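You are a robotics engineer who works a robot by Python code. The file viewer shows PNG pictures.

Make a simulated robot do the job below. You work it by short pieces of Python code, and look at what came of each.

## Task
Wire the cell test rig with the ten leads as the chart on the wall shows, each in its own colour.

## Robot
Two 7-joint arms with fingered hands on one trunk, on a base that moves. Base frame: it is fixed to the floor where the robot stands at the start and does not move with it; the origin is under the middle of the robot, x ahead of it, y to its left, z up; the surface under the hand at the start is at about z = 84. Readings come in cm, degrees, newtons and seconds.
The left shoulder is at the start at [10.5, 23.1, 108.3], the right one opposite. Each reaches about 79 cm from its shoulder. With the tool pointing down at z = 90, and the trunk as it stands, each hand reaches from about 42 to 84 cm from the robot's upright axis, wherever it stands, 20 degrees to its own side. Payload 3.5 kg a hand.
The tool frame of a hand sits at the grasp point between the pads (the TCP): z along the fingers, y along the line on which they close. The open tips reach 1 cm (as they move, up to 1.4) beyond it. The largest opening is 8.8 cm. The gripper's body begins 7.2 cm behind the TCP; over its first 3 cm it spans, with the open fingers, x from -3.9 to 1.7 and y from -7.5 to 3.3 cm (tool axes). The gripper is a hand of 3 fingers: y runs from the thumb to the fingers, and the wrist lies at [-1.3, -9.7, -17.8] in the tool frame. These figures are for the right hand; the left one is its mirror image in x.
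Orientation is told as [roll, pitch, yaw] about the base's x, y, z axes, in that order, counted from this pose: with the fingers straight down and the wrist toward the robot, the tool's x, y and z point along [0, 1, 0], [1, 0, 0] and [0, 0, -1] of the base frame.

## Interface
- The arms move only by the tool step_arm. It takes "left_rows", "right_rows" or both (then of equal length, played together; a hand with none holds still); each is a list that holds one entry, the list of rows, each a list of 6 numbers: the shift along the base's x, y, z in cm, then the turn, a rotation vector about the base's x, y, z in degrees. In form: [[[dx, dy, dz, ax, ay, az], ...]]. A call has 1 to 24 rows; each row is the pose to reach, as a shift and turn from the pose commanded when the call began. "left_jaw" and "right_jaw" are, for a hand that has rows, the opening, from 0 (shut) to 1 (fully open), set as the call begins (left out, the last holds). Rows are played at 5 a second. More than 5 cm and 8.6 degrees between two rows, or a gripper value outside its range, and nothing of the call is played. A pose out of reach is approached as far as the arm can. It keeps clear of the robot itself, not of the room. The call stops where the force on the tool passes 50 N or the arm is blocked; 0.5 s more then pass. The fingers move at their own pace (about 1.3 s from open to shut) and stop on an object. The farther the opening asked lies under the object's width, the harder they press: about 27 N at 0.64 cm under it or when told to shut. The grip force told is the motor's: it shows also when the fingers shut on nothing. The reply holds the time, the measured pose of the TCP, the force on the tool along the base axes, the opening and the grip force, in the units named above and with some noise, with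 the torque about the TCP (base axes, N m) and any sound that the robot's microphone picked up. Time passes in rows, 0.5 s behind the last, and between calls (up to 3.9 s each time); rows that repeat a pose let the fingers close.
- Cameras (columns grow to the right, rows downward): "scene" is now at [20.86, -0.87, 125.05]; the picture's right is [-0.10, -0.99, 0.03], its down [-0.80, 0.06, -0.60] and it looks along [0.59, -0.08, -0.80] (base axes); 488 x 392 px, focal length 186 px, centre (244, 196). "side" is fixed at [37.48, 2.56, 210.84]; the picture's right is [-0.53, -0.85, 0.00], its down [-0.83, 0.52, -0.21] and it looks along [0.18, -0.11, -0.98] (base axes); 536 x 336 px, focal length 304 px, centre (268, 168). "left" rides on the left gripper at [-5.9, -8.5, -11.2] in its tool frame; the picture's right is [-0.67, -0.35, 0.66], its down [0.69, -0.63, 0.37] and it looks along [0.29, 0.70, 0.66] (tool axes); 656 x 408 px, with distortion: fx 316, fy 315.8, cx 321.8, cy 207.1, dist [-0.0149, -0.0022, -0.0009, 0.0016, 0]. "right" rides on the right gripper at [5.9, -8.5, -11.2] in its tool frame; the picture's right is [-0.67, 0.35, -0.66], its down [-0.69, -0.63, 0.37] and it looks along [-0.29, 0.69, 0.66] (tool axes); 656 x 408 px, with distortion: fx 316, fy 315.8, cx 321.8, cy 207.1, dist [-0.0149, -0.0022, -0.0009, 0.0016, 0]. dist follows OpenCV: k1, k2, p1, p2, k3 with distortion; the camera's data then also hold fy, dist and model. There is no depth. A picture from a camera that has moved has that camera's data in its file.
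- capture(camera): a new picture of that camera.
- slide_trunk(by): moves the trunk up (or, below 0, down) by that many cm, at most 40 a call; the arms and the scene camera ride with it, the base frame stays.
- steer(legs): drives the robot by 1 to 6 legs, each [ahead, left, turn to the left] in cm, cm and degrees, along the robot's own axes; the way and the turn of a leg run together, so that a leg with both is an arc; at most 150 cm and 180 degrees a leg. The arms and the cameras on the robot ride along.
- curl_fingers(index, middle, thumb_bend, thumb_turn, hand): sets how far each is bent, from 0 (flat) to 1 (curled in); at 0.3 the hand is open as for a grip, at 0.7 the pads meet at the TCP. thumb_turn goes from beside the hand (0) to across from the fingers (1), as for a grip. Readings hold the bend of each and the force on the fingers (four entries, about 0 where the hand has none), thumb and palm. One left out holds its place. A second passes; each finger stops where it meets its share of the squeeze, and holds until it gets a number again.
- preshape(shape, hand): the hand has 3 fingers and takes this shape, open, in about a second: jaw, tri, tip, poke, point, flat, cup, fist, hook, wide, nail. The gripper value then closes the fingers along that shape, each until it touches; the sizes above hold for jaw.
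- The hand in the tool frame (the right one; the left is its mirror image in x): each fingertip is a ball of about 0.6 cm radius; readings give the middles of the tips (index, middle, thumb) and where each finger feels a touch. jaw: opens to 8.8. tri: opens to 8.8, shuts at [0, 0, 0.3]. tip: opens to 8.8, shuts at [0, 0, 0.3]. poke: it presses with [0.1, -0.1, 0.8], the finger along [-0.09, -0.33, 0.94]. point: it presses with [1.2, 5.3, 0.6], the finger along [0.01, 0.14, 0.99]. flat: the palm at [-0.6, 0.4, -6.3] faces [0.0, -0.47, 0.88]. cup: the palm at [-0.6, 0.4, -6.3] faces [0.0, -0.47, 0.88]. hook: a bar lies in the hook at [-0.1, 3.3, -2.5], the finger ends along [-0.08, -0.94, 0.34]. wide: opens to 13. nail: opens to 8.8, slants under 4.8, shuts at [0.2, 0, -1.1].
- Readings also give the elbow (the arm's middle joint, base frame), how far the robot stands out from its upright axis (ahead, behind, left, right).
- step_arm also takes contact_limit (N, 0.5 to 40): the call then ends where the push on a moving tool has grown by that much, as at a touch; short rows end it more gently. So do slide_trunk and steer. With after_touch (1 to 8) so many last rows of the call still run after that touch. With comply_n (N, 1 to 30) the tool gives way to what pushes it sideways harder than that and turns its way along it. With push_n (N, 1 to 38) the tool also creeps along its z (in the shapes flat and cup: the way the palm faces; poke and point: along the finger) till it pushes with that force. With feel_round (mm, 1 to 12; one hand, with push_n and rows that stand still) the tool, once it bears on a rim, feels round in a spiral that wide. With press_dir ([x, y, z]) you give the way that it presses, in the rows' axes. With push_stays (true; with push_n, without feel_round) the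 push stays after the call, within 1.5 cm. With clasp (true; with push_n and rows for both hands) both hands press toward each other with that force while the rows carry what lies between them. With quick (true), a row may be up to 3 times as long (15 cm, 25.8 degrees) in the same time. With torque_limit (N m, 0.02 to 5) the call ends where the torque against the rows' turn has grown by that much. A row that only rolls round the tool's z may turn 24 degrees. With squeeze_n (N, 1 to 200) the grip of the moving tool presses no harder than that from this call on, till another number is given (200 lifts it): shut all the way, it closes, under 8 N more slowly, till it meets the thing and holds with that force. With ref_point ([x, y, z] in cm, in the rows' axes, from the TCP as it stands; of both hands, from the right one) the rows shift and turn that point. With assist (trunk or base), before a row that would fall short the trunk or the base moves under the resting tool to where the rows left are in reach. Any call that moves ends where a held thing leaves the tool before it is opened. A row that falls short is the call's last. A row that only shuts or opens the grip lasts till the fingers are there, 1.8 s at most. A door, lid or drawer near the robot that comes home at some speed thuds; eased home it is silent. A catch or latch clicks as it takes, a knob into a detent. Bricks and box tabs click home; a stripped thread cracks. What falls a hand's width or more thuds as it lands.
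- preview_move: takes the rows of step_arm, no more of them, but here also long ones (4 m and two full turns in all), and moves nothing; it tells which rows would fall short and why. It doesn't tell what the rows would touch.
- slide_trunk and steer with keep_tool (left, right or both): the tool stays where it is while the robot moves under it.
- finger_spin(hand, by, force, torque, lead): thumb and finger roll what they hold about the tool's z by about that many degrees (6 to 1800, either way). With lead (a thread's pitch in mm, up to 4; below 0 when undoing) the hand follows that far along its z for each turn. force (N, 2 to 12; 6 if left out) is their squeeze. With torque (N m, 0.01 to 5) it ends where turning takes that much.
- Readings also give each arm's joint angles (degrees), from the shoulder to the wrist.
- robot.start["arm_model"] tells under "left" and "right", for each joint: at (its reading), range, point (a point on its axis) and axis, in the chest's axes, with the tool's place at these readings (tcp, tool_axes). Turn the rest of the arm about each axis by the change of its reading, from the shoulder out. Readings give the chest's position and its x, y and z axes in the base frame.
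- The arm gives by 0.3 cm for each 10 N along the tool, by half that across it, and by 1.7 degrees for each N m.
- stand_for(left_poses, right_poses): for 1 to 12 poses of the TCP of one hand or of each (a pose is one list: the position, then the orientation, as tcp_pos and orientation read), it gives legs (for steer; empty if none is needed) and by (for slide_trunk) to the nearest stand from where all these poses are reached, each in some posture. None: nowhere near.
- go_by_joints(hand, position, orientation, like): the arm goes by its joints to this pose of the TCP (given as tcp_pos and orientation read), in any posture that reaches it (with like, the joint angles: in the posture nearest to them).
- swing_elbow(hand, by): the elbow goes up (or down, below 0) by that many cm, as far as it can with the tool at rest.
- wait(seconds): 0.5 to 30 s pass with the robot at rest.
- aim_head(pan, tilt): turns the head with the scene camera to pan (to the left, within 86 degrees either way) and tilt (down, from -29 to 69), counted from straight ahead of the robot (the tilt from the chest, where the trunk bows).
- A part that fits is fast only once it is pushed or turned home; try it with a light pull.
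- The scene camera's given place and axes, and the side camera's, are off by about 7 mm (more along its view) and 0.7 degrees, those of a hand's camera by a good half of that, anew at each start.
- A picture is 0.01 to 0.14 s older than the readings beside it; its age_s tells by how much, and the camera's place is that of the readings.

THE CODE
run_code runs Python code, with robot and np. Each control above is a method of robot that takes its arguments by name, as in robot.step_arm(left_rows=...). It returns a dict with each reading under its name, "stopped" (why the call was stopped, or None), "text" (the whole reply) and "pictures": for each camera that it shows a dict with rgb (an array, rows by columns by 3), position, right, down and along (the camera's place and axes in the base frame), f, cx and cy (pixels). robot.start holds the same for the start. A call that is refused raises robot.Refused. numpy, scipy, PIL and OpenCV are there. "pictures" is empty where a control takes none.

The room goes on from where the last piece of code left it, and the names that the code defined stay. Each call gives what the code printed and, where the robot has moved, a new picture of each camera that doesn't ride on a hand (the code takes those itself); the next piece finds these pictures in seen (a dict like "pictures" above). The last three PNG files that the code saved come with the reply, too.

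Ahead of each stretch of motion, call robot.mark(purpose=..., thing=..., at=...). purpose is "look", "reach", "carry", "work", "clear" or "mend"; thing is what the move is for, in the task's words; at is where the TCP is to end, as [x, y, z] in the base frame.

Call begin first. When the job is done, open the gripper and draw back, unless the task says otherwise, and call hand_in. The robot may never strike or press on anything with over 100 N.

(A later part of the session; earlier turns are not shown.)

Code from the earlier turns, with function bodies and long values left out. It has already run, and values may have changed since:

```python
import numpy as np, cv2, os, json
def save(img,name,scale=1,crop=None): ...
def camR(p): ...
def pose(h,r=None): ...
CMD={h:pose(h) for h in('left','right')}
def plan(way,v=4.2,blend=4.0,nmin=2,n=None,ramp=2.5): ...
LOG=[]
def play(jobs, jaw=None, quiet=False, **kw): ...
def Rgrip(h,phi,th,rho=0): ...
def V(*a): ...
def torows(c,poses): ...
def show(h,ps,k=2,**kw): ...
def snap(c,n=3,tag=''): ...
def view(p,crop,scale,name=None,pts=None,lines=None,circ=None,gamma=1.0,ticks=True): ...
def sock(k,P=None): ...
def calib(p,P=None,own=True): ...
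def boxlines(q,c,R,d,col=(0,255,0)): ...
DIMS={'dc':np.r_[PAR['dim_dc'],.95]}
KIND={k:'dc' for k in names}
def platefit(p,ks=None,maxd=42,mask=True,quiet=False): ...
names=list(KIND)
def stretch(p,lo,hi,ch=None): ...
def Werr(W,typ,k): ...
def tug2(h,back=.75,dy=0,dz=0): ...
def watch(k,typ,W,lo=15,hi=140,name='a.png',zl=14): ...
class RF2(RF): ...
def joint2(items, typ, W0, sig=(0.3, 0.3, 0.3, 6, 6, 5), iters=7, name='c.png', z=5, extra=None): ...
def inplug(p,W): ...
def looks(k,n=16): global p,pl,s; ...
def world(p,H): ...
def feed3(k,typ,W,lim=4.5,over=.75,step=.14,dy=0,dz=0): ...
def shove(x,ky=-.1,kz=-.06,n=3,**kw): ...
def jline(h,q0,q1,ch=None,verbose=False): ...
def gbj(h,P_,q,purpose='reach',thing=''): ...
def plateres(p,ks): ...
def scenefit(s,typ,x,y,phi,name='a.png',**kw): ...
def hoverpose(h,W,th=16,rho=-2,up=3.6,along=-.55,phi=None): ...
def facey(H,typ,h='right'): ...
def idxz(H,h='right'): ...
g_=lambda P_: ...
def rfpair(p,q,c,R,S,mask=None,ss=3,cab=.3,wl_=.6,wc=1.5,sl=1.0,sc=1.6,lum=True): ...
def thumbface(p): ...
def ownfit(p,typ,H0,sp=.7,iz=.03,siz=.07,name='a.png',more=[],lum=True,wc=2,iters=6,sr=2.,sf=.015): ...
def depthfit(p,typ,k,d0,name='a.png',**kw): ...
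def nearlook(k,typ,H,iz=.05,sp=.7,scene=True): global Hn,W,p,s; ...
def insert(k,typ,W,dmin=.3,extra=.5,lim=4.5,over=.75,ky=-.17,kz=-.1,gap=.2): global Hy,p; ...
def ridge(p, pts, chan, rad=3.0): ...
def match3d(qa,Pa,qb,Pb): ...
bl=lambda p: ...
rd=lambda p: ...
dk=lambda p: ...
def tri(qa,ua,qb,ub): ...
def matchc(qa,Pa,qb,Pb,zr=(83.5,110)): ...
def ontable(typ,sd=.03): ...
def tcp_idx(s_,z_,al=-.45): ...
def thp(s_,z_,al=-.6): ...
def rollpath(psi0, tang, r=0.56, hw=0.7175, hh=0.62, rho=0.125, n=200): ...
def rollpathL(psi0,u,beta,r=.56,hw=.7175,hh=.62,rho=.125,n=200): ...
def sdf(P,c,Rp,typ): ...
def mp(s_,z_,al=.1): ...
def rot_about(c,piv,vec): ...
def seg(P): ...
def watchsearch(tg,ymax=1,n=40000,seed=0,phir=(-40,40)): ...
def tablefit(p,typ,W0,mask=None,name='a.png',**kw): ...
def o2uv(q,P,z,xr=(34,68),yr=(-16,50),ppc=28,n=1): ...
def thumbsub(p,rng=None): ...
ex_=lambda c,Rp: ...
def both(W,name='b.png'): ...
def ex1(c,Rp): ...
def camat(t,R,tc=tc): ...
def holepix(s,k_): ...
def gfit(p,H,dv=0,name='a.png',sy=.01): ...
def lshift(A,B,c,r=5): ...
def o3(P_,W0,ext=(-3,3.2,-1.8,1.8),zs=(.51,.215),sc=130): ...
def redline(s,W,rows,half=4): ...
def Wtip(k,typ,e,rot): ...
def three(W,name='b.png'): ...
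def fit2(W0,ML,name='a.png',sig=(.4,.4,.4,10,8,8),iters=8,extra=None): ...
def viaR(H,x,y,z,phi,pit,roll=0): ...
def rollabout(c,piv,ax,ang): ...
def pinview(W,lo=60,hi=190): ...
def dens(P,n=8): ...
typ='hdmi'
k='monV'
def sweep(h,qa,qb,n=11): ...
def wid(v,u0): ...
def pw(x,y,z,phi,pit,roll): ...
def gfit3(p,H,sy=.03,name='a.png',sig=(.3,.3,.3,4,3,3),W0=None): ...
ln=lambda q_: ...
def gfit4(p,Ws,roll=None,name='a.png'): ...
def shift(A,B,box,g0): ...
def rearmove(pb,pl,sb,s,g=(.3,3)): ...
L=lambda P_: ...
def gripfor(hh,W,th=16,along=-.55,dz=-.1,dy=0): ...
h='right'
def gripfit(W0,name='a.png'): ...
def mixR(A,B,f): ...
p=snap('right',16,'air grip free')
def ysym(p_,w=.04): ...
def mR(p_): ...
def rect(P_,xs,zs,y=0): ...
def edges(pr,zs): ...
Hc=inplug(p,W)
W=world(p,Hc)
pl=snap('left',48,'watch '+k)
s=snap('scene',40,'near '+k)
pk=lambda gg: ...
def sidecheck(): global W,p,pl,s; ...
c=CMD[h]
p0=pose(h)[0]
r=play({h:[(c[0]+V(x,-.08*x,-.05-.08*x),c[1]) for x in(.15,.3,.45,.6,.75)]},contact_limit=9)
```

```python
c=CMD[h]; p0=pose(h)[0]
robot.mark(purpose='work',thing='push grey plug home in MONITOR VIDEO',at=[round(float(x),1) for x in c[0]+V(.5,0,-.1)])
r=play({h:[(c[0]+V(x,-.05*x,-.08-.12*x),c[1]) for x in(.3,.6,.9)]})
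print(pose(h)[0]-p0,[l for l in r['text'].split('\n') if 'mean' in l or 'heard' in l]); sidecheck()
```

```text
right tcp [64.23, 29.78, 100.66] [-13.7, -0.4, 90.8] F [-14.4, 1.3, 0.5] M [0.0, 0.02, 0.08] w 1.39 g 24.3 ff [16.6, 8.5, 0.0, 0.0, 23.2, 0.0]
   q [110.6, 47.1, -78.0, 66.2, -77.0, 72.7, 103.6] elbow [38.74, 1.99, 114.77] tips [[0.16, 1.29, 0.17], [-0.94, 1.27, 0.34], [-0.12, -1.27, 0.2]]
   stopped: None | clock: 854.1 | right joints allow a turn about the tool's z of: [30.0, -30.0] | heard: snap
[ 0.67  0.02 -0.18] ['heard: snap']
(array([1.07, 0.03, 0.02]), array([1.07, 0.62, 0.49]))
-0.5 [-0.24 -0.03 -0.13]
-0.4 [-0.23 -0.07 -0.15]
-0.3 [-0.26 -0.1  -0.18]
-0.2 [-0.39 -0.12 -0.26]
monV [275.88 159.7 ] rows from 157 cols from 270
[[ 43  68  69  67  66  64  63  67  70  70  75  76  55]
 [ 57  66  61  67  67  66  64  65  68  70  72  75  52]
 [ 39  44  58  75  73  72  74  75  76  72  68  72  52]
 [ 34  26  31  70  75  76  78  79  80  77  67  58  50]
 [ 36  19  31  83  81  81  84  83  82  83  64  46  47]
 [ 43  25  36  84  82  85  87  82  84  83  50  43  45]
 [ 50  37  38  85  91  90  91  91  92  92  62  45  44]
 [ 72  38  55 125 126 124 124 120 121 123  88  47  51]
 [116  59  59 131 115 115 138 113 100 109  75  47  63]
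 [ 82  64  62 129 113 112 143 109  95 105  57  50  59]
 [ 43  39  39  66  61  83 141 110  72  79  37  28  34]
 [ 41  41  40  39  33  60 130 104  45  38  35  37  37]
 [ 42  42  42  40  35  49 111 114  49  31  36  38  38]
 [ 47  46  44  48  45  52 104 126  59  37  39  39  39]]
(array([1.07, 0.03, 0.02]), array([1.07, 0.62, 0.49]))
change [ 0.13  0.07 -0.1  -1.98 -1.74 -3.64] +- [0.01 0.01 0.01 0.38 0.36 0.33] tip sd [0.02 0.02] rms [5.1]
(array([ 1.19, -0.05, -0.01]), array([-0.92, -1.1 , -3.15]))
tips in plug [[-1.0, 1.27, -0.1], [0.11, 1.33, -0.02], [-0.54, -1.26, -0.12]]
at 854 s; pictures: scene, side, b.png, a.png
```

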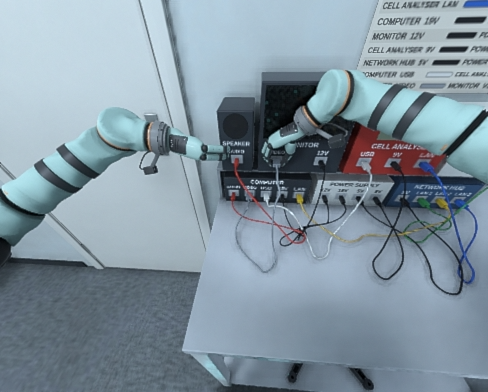

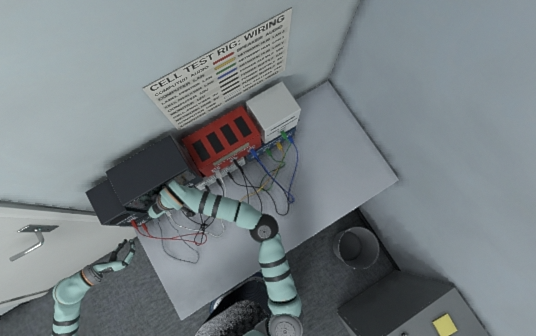

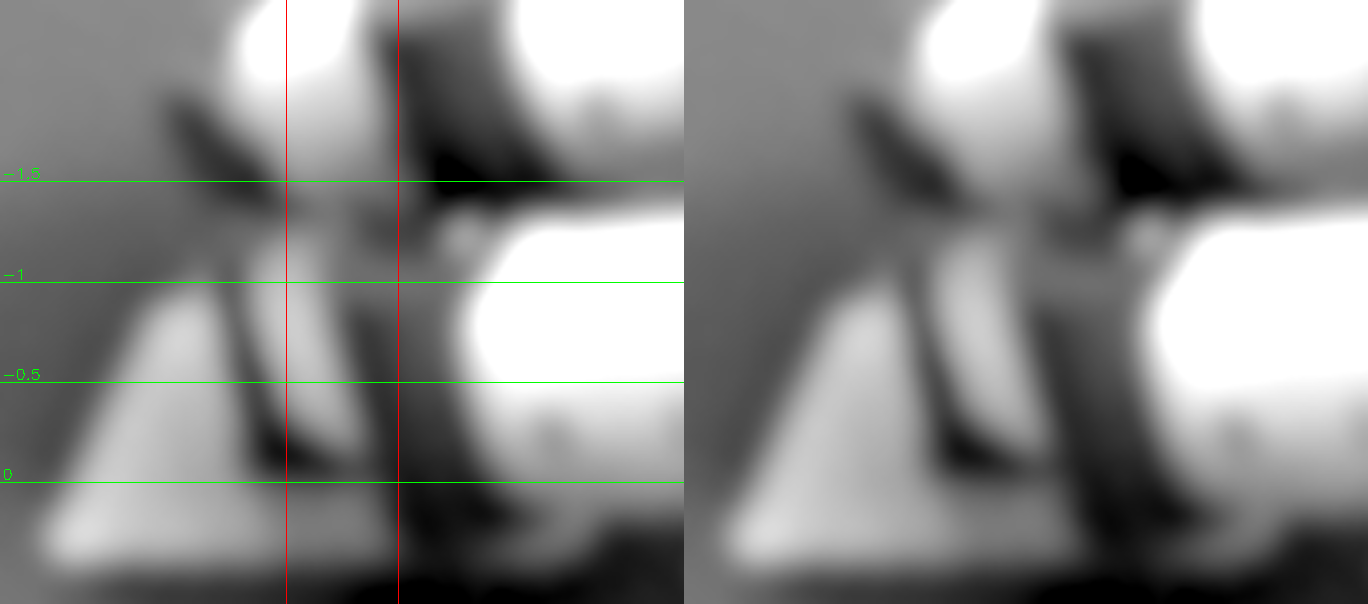

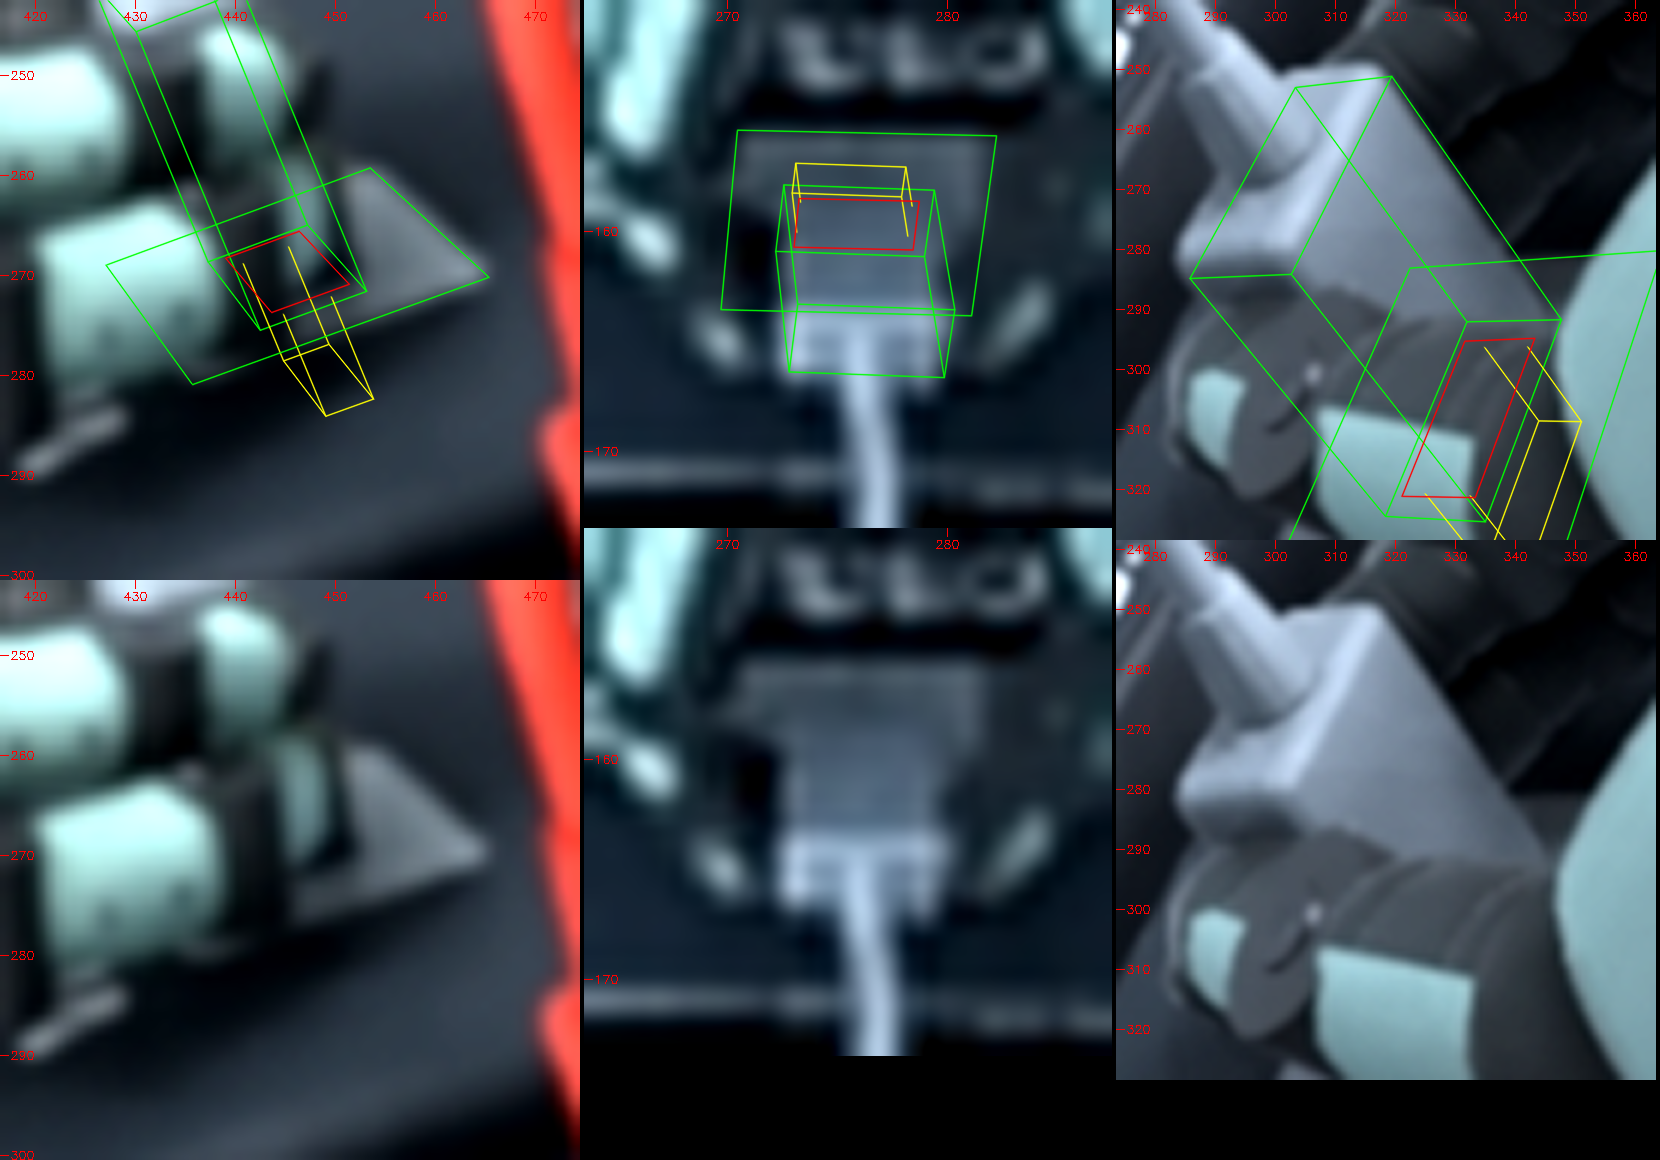

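```python
robot.mark(purpose='work',thing='light pull on the grey plug in MONITOR VIDEO',at=[round(float(x),1) for x in CMD[h][0]+V(-.5,0,0)])
r=tug2(h,1.0,.12,.12); print(r['right_tcp_pos'],r['right_finger forces'])
c=CMD['right']; cl=CMD['left']
ER=(V(42,6,108),Rgrip('right',10,25,0)); EL=(V(43,52,109),Rgrip('left',-25,45,-5))
psR=[c,c]+plan([c,(c[0]+V(-1.8,0,3.8),c[1]),(V(54,24,108.5),mixR(c[1],ER[1],.3)),ER],v=3.6)
psL=plan([cl,EL],v=2.5)
show('right',psR,2); show('left',psL,2)
```

```text
pull [3.4, -0.1, -1.0] moved -0.29 []
[63.94, 29.65, 100.56] [15.4, 9.3, 0.0, 0.1, 23.8, 0.0]
[ 63.5  29.8 100.8] [110.  48. -77.  70. -79.  72. 107.] 0.0 el [ 39.   2. 115.] wr [ 61.  20. 118.]
[ 63.1  29.8 101.4] [110.  49. -76.  70. -80.  73. 107.] 0.0 el [ 39.   1. 115.] wr [ 60.  20. 119.]
[ 60.   28.6 105.4] [113.  55. -74.  79. -80.  75. 111.] 0.0 el [ 37.  -1. 117.] wr [ 57.  19. 123.]
[ 55.1  24.8 107.9] [113.  67. -70.  94. -80.  76. 113.] 0.0 el [ 33.  -6. 118.] wr [ 52.  15. 125.]
[ 51.   19.5 108.4] [109.  80. -66. 105. -76.  76. 109.] 0.0 el [ 29. -11. 118.] wr [ 47.   9. 126.]
[ 47.2  13.8 108.2] [103.  93. -61. 113. -71.  77. 100.] 0.0 el [ 23. -15. 117.] wr [ 43.   3. 125.]
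[ 43.5   8.3 108.1] [ 95. 107. -56. 117. -62.  79.  86.] 0.0 el [ 16. -17. 117.] wr [ 39.  -2. 125.]
[ 42.   6. 108.] [ 90. 113. -53. 118. -57.  79.  78.] 0.0 el [ 13. -17. 118.] wr [ 37.  -5. 125.]
15 rows; max step 3.43 1.6 1.6
[ 57.3  43.9 107. ] [ 74.  66. -38.  99. -57.  55.  50.] 0.0 el [ 31.  80. 105.] wr [ 52.  62. 114.]
[ 53.   46.3 107.6] [ 74.  77. -38. 110. -56.  52.  61.] 0.0 el [ 28.  83. 108.] wr [ 48.  64. 116.]
[ 48.9  48.7 108.2] [ 74.  88. -37. 118. -54.  51.  70.] 0.0 el [ 24.  85. 111.] wr [ 43.  65. 118.]
[ 44.6  51.1 108.8] [ 73.  99. -34. 125. -51.  53.  76.] 0.0 el [ 19.  86. 114.] wr [ 39.  66. 121.]
[ 43.  52. 109.] [ 70. 103. -29. 127. -50.  55.  77.] 0.0 el [ 17.  86. 115.] wr [ 37.  67. 122.]
10 rows; max step 2.51 3.67 3.67
at 855 s; pictures: scene, side
```

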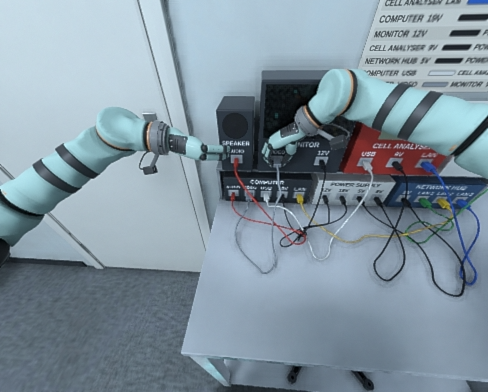

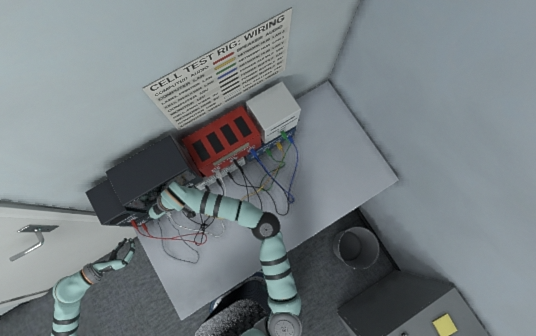

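```python
ER=(V(41,-8,103),Rgrip('right',-20,30,0))
psR=[c,c]+plan([c,(c[0]+V(-1.8,0,3.8),c[1]),(V(54,23,108.5),mixR(c[1],ER[1],.25)),ER],v=4.0)
show('right',psR,3); r=robot.preview_move(right_rows=[torows(CMD['right'],psR)]); print(r['text'])
if 'every row is in reach' in r['text']:
    robot.mark(purpose='clear',thing='grey plug in MONITOR VIDEO',at=[41,-8,103])
    r=play({'right':psR},jaw={'right':.36}); print([l for l in r['text'].split('\n') if 'heard' in l])
    pl=snap('left',16,'final'); p=snap('right',16,'final'); s=snap('scene',24,'final')
    save(view(stretch(pl,10,220),(250,0,656,408),3),'a.png'); save(view(stretch(p,10,220),(0,0,656,408),2),'b.png'); save(view(stretch(s,5,230),(205,125,488,305),6),'c.png')
```

```text
[ 63.5  29.8 100.8] [110.  48. -76.  70. -79.  72. 107.] 0.0 el [ 39.   2. 115.] wr [ 61.  20. 118.]
[ 59.5  27.9 105.7] [113.  57. -74.  82. -81.  74. 115.] 0.0 el [ 36.  -2. 117.] wr [ 56.  18. 123.]
[ 52.5  19.4 107.9] [111.  79. -69. 106. -84.  73. 125.] 0.0 el [ 29. -11. 118.] wr [ 47.  10. 125.]
[ 48.1   8.9 106. ] [ 99. 102. -62. 119. -79.  68. 118.] 0.0 el [ 18. -17. 117.] wr [ 40.   1. 123.]
[ 43.6  -1.7 104.1] [ 87. 126. -63. 123. -60.  58.  96.] 0.0 el [  6. -17. 119.] wr [ 34.  -9. 121.]
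[ 41.  -8. 103.] [ 92. 135. -76. 121. -55.  58.  81.] 0.0 el [  2. -16. 119.] wr [ 30. -14. 119.]
17 rows; max step 3.91 2.33 2.33
every row is in reach
right fingertips at the last pose, as now bent (base frame): [[41.7, -6.9, 102.7], [42.7, -7.2, 103.1], [41.2, -9.4, 102.9]]
right tcp [41.21, -8.02, 102.79] [-29.9, 0.1, 70.0] F [-0.1, -0.8, 0.2] M [-0.03, 0.01, 0.01] w 3.12 g 0.0 ff [0.0, 0.0, 0.1, 0.0, 0.1, 0.0]
   q [106.8, 133.7, -85.2, 120.5, -64.9, 63.4, 86.3] elbow [1.79, -16.73, 115.56] tips [[0.49, 2.2, 0.23], [-0.87, 2.2, 0.33], [-0.01, -2.26, 0.31]]
   stopped: None | clock: 861.1 | right joints allow a turn about the tool's z of: [40.0, -170.0]
[]
at 861 s; pictures: scene, side, a.png, b.png, c.png
```

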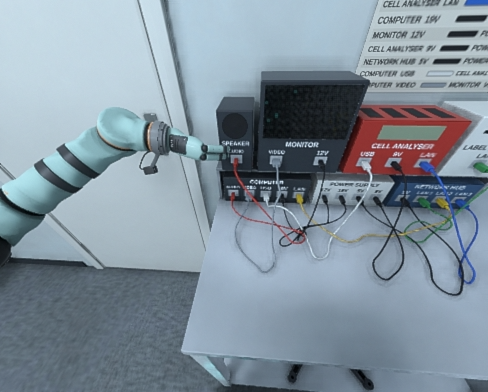

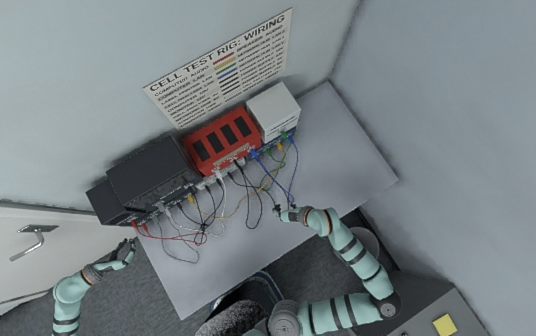

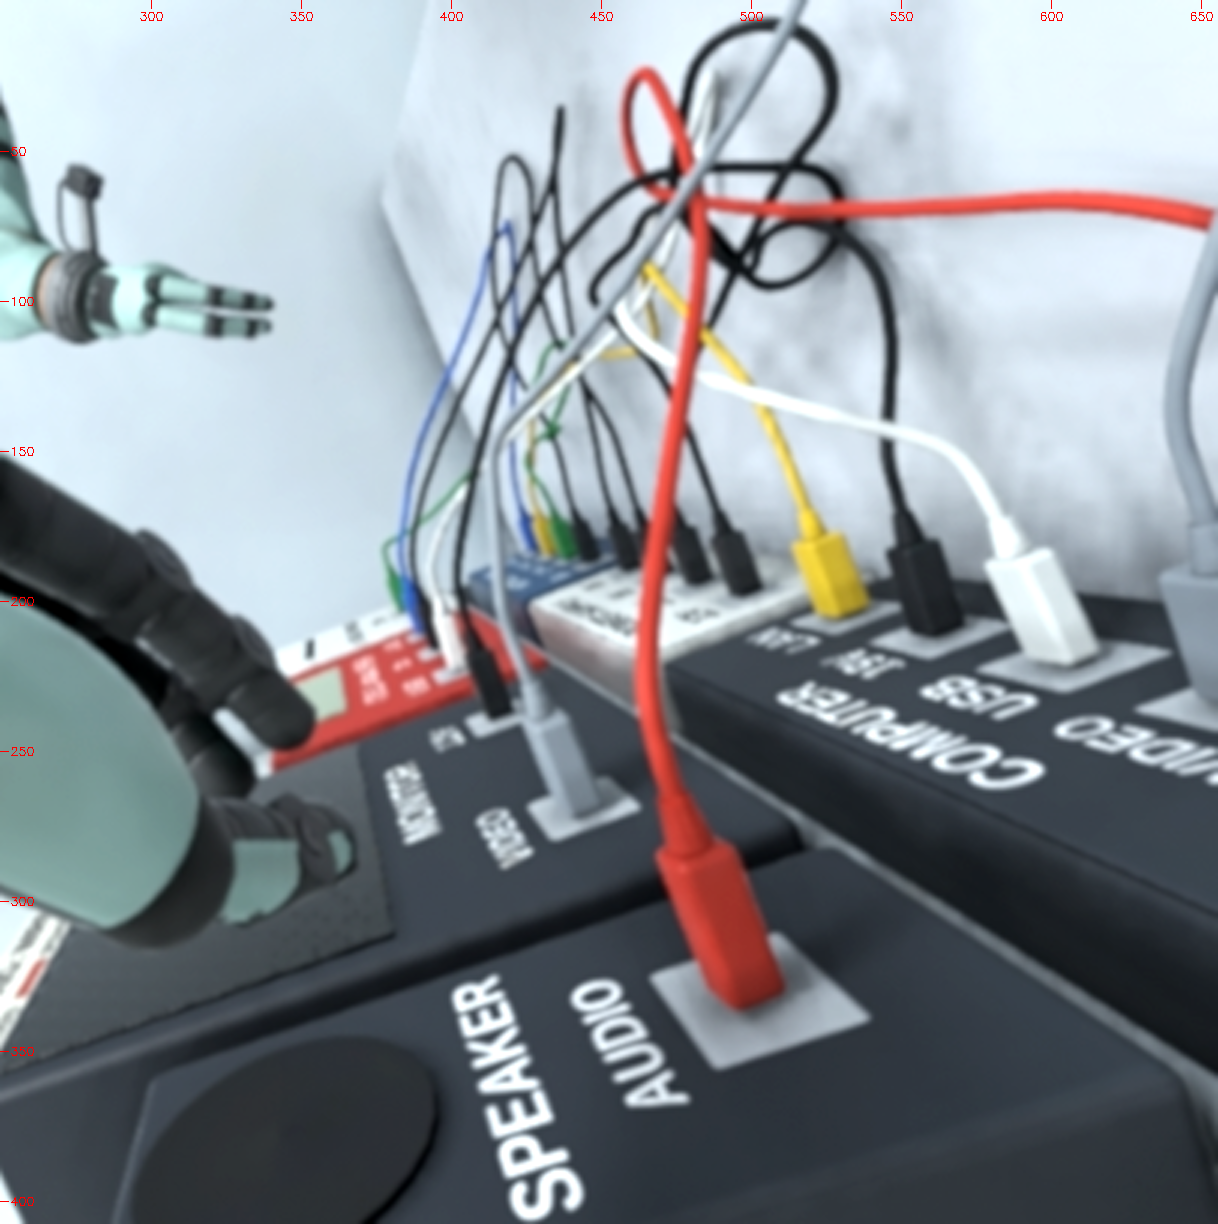

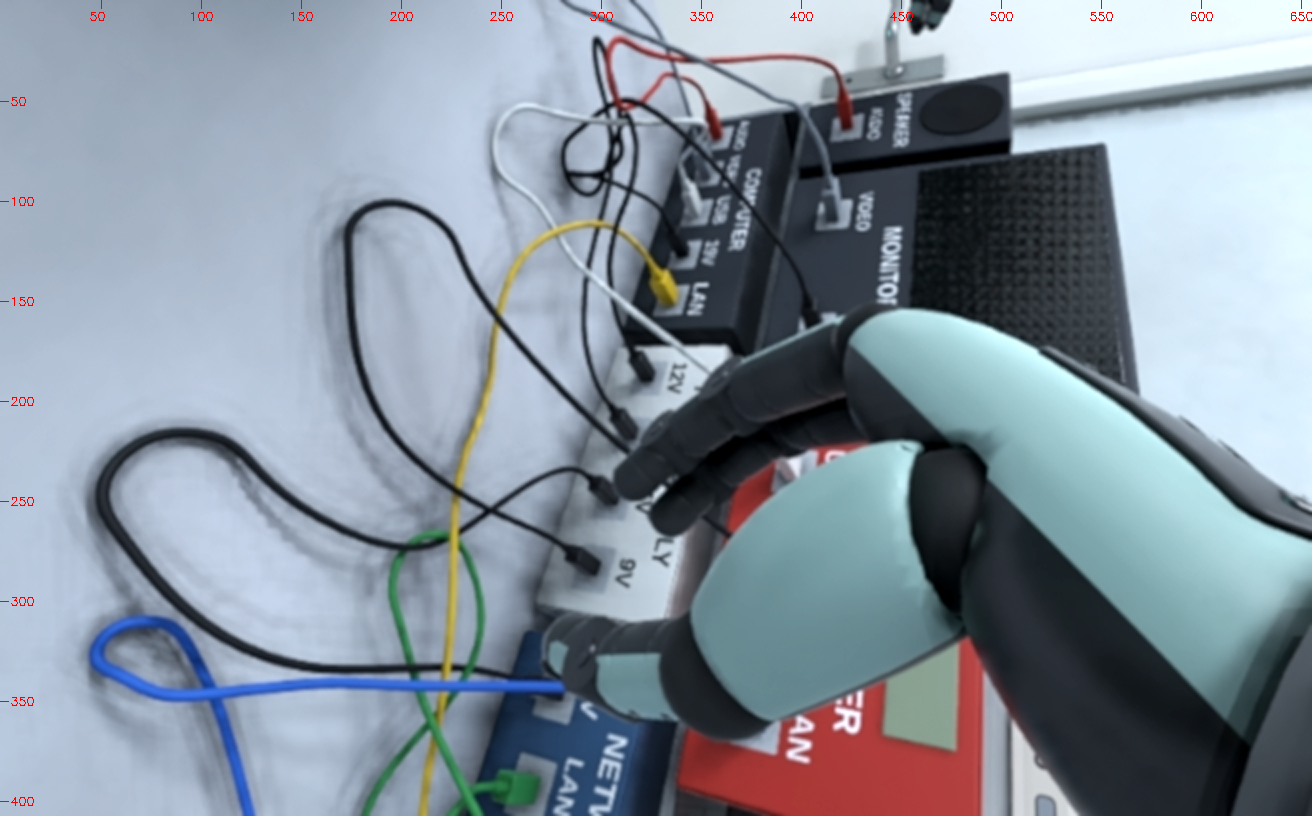

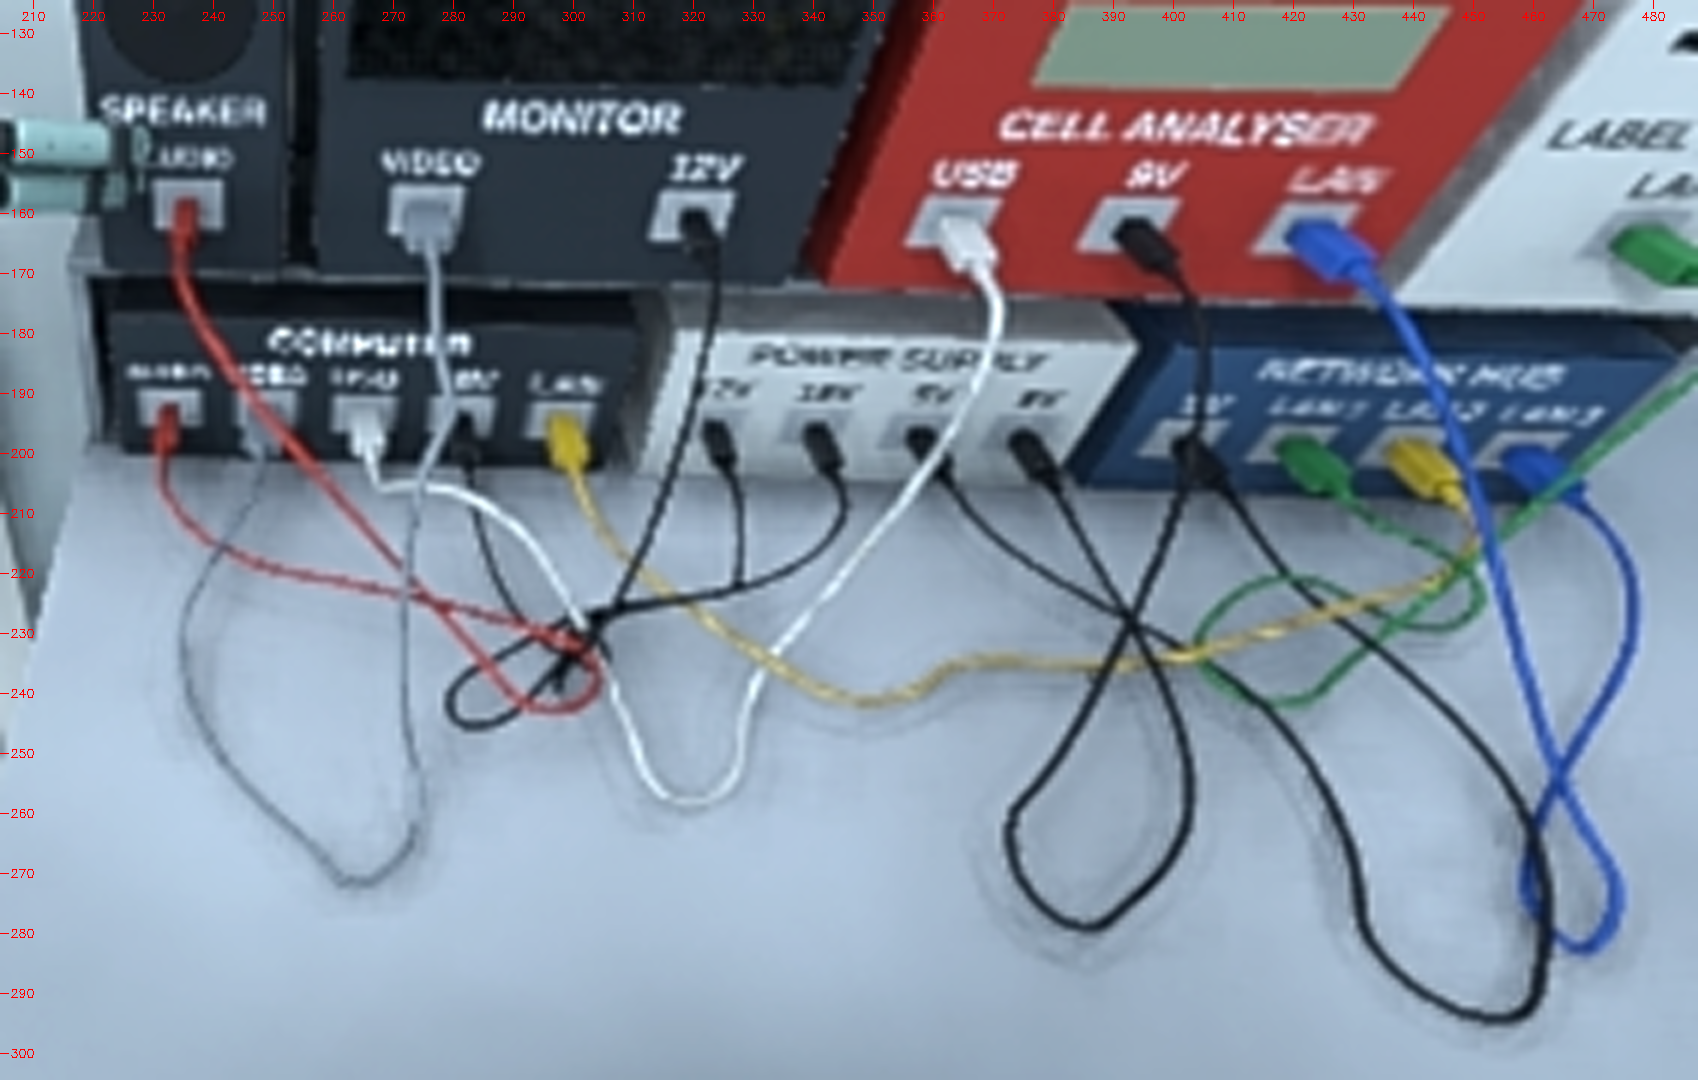

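```python
platefit(pl,maxd=70,quiet=True); platefit(p,maxd=70,quiet=True); platefit(s,maxd=90,mask=False,quiet=True)
def seatlines(P_):
    q=calib(P_); L=[]
    for n_ in names:
        d=DIMS[KIND[n_]]; c_=sock(n_)-V(d[0]/2+.05,0,0)
        if (c_-q['position'])@camR(q)[:,2]/np.linalg.norm(c_-q['position'])>.62: L+=boxlines(q,c_,np.eye(3),d[:3],(255,0,255))
    return L
save(view(stretch(pl,10,220),(370,150,656,350),6,lines=seatlines(pl)),'a.png')
A=view(stretch(s,5,230),(220,150,488,215),7,lines=seatlines(s)); B=view(stretch(p,10,220),(230,40,440,408),4,lines=seatlines(p)); B=np.ascontiguousarray(np.rot90(B))
save(np.vstack([A,np.pad(B,((0,0),(0,A.shape[1]-B.shape[1]),(0,0)))]),'b.png')
sd=snap('side',30,'final'); 
M=cv2.getPerspectiveTransform(np.float32([[142,88],[291,8],[287,68],[179,130]]),np.float32([[0,0],[1000,0],[1000,640],[0,640]]))
save(np.hstack([cv2.warpPerspective(sd['rgb'],M,(1000,660),flags=cv2.INTER_CUBIC),view(sd,(205,110,315,220),6)]),'c.png')
```

```text
at 861 s; pictures: a.png, b.png, c.png
```

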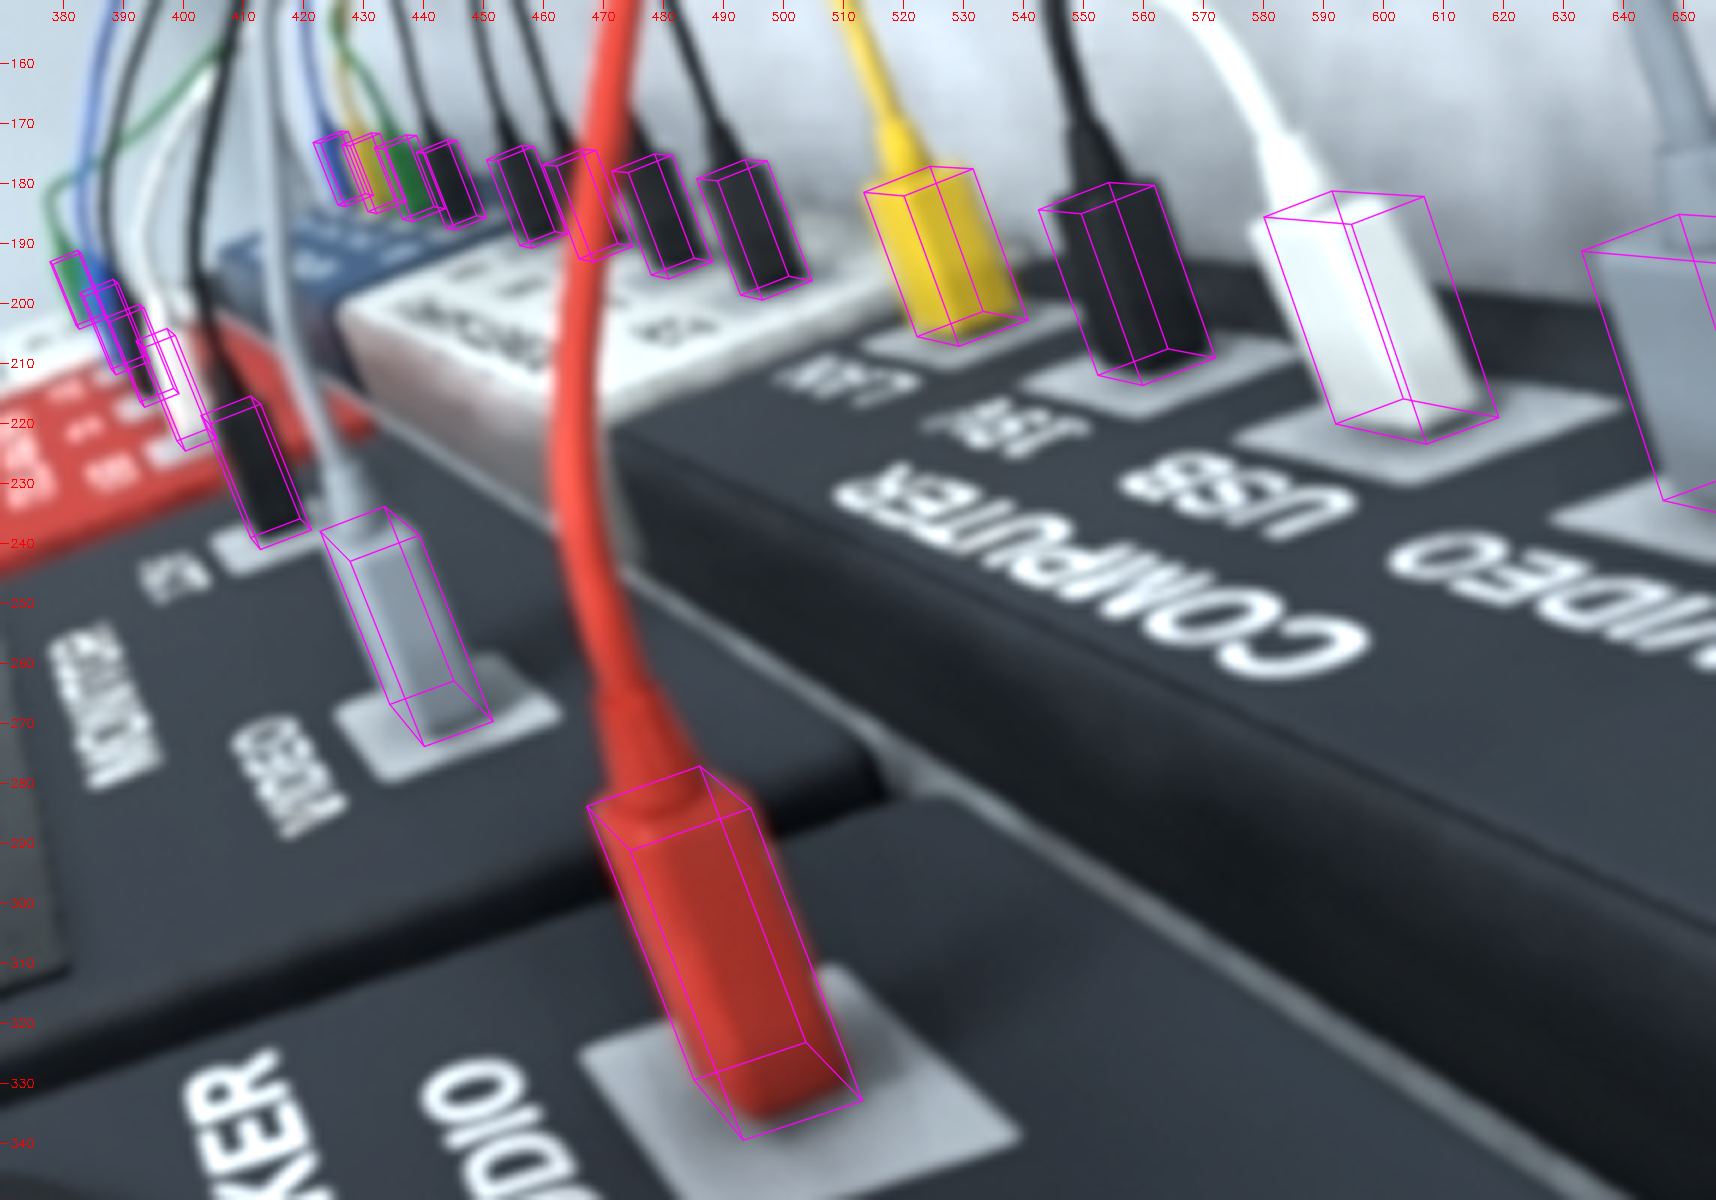

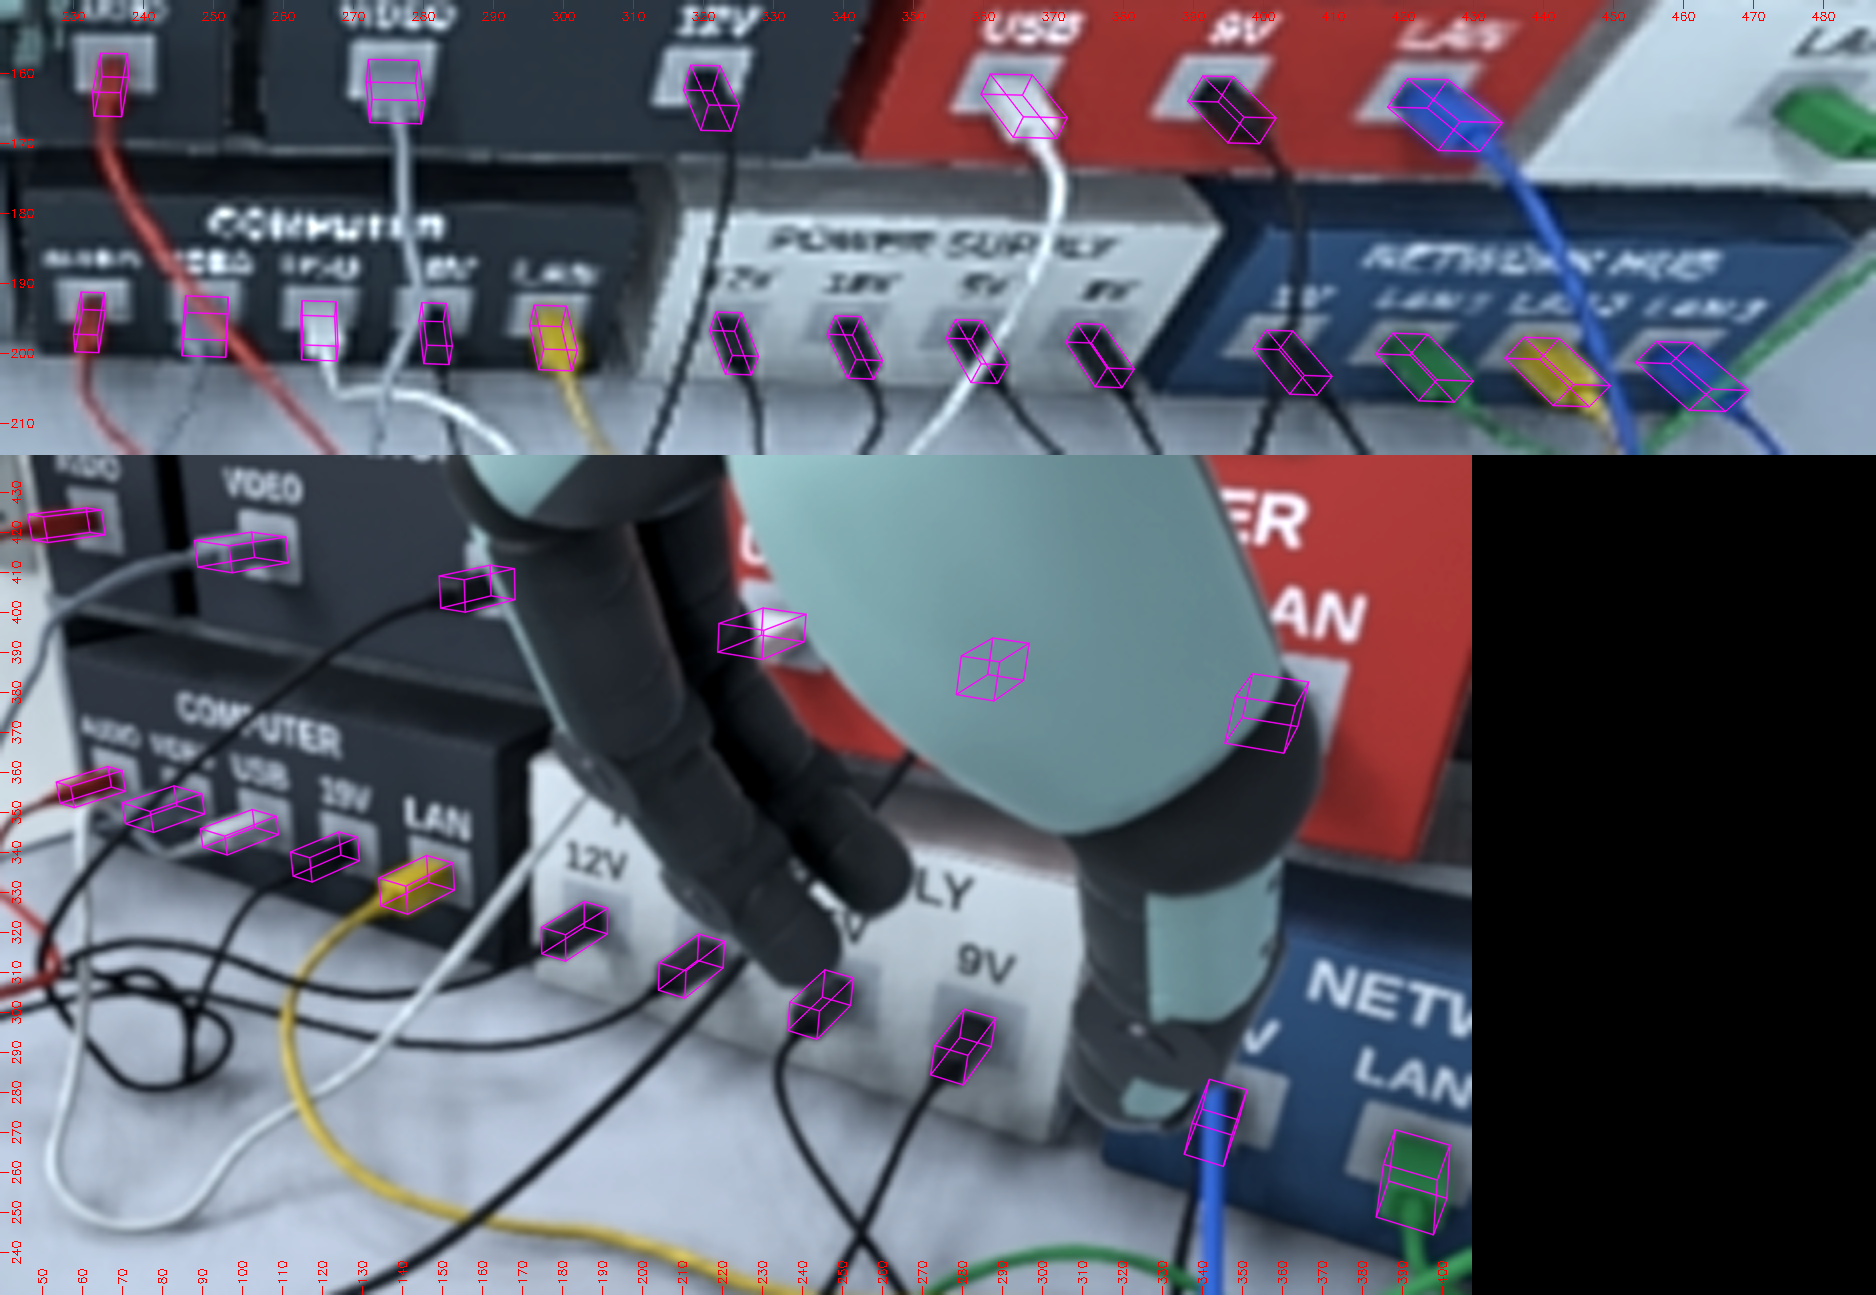

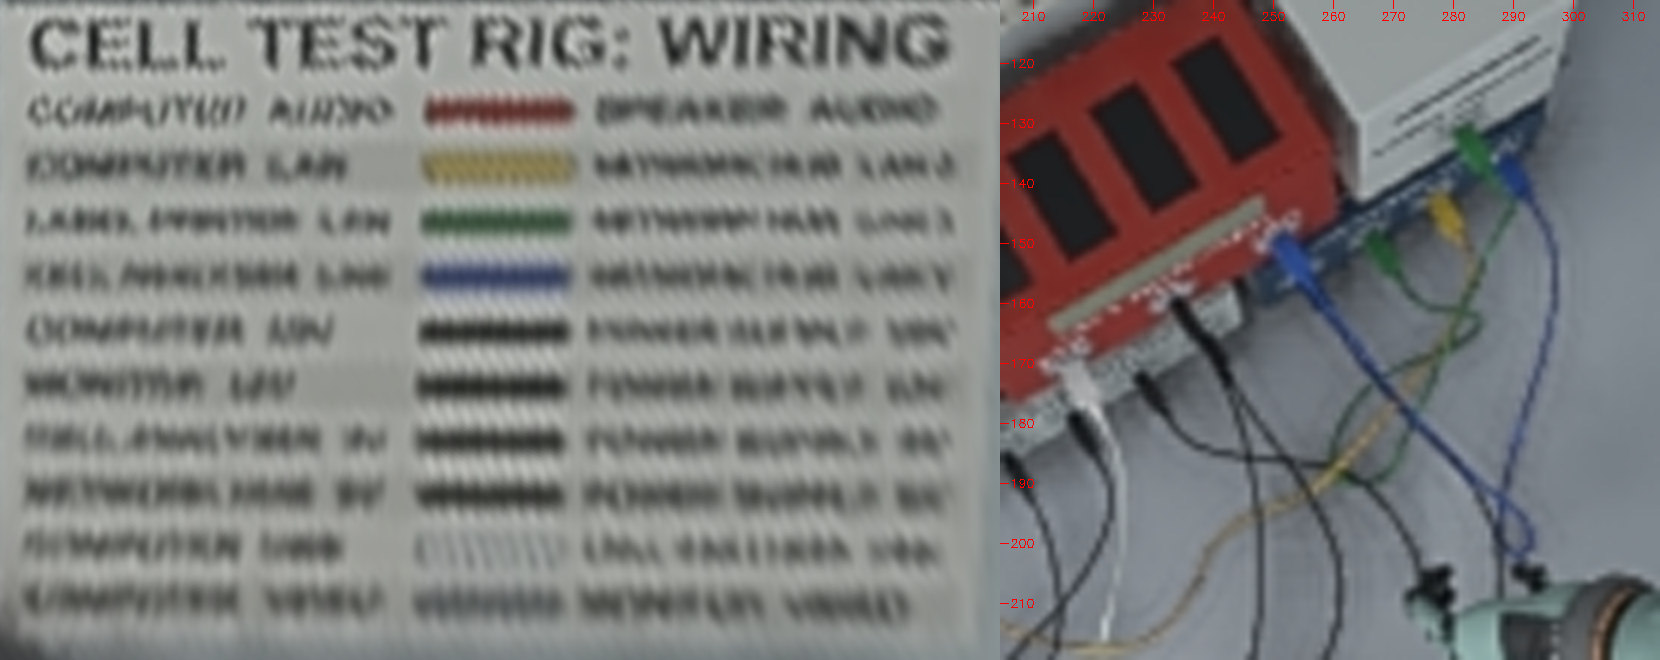

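```python
cl=CMD['left']; EL=(V(44,52,108),Rgrip('left',-32,55,-6))
robot.mark(purpose='clear',thing='cell test rig',at=[44,52,108])
r=play({'left':plan([cl,EL],v=2.8),'right':[CMD['right']]},jaw={'left':.8,'right':.8})
s=snap('scene',24,'end'); platefit(s,maxd=90,mask=False,quiet=True)
save(np.vstack([view(stretch(s,5,230),(210,90,488,305),6)]),'a.png'); print([l for l in r['text'].split('\n') if 'heard' in l])
```

```text
left tcp [43.95, 52.13, 107.86] [55.1, -6.0, -122.0] F [0.6, -0.1, 0.1] M [-0.03, -0.02, 0.0] w 7.06 g 0.1 ff [0.1, 0.1, 0.1, 0.0, 0.0, 0.0]
   q [48.1, 102.4, -14.6, 125.3, -37.6, 49.8, 55.2] elbow [15.89, 87.08, 113.86] tips [[-0.49, 4.18, 0.28], [0.98, 4.06, 0.29], [0.04, -4.21, 0.34]]
right tcp [41.21, -7.97, 102.8] [-29.9, 0.1, 70.0] F [0.2, 0.0, -1.0] M [-0.03, 0.02, 0.0] w 7.11 g 0.0 ff [0.1, 0.0, 0.1, 0.1, 0.1, 0.1]
   q [106.8, 133.5, -85.3, 120.4, -64.9, 63.3, 86.3] elbow [1.96, -16.69, 115.71] tips [[0.58, 4.08, 0.4], [-0.96, 4.1, 0.44], [0.08, -4.19, 0.27]]
   stopped: None | clock: 864.0 | left joints allow a turn about the tool's z of: [150.0, -10.0] | right joints allow a turn about the tool's z of: [40.0, -170.0]
[]
at 864 s; pictures: scene, side, a.png
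```

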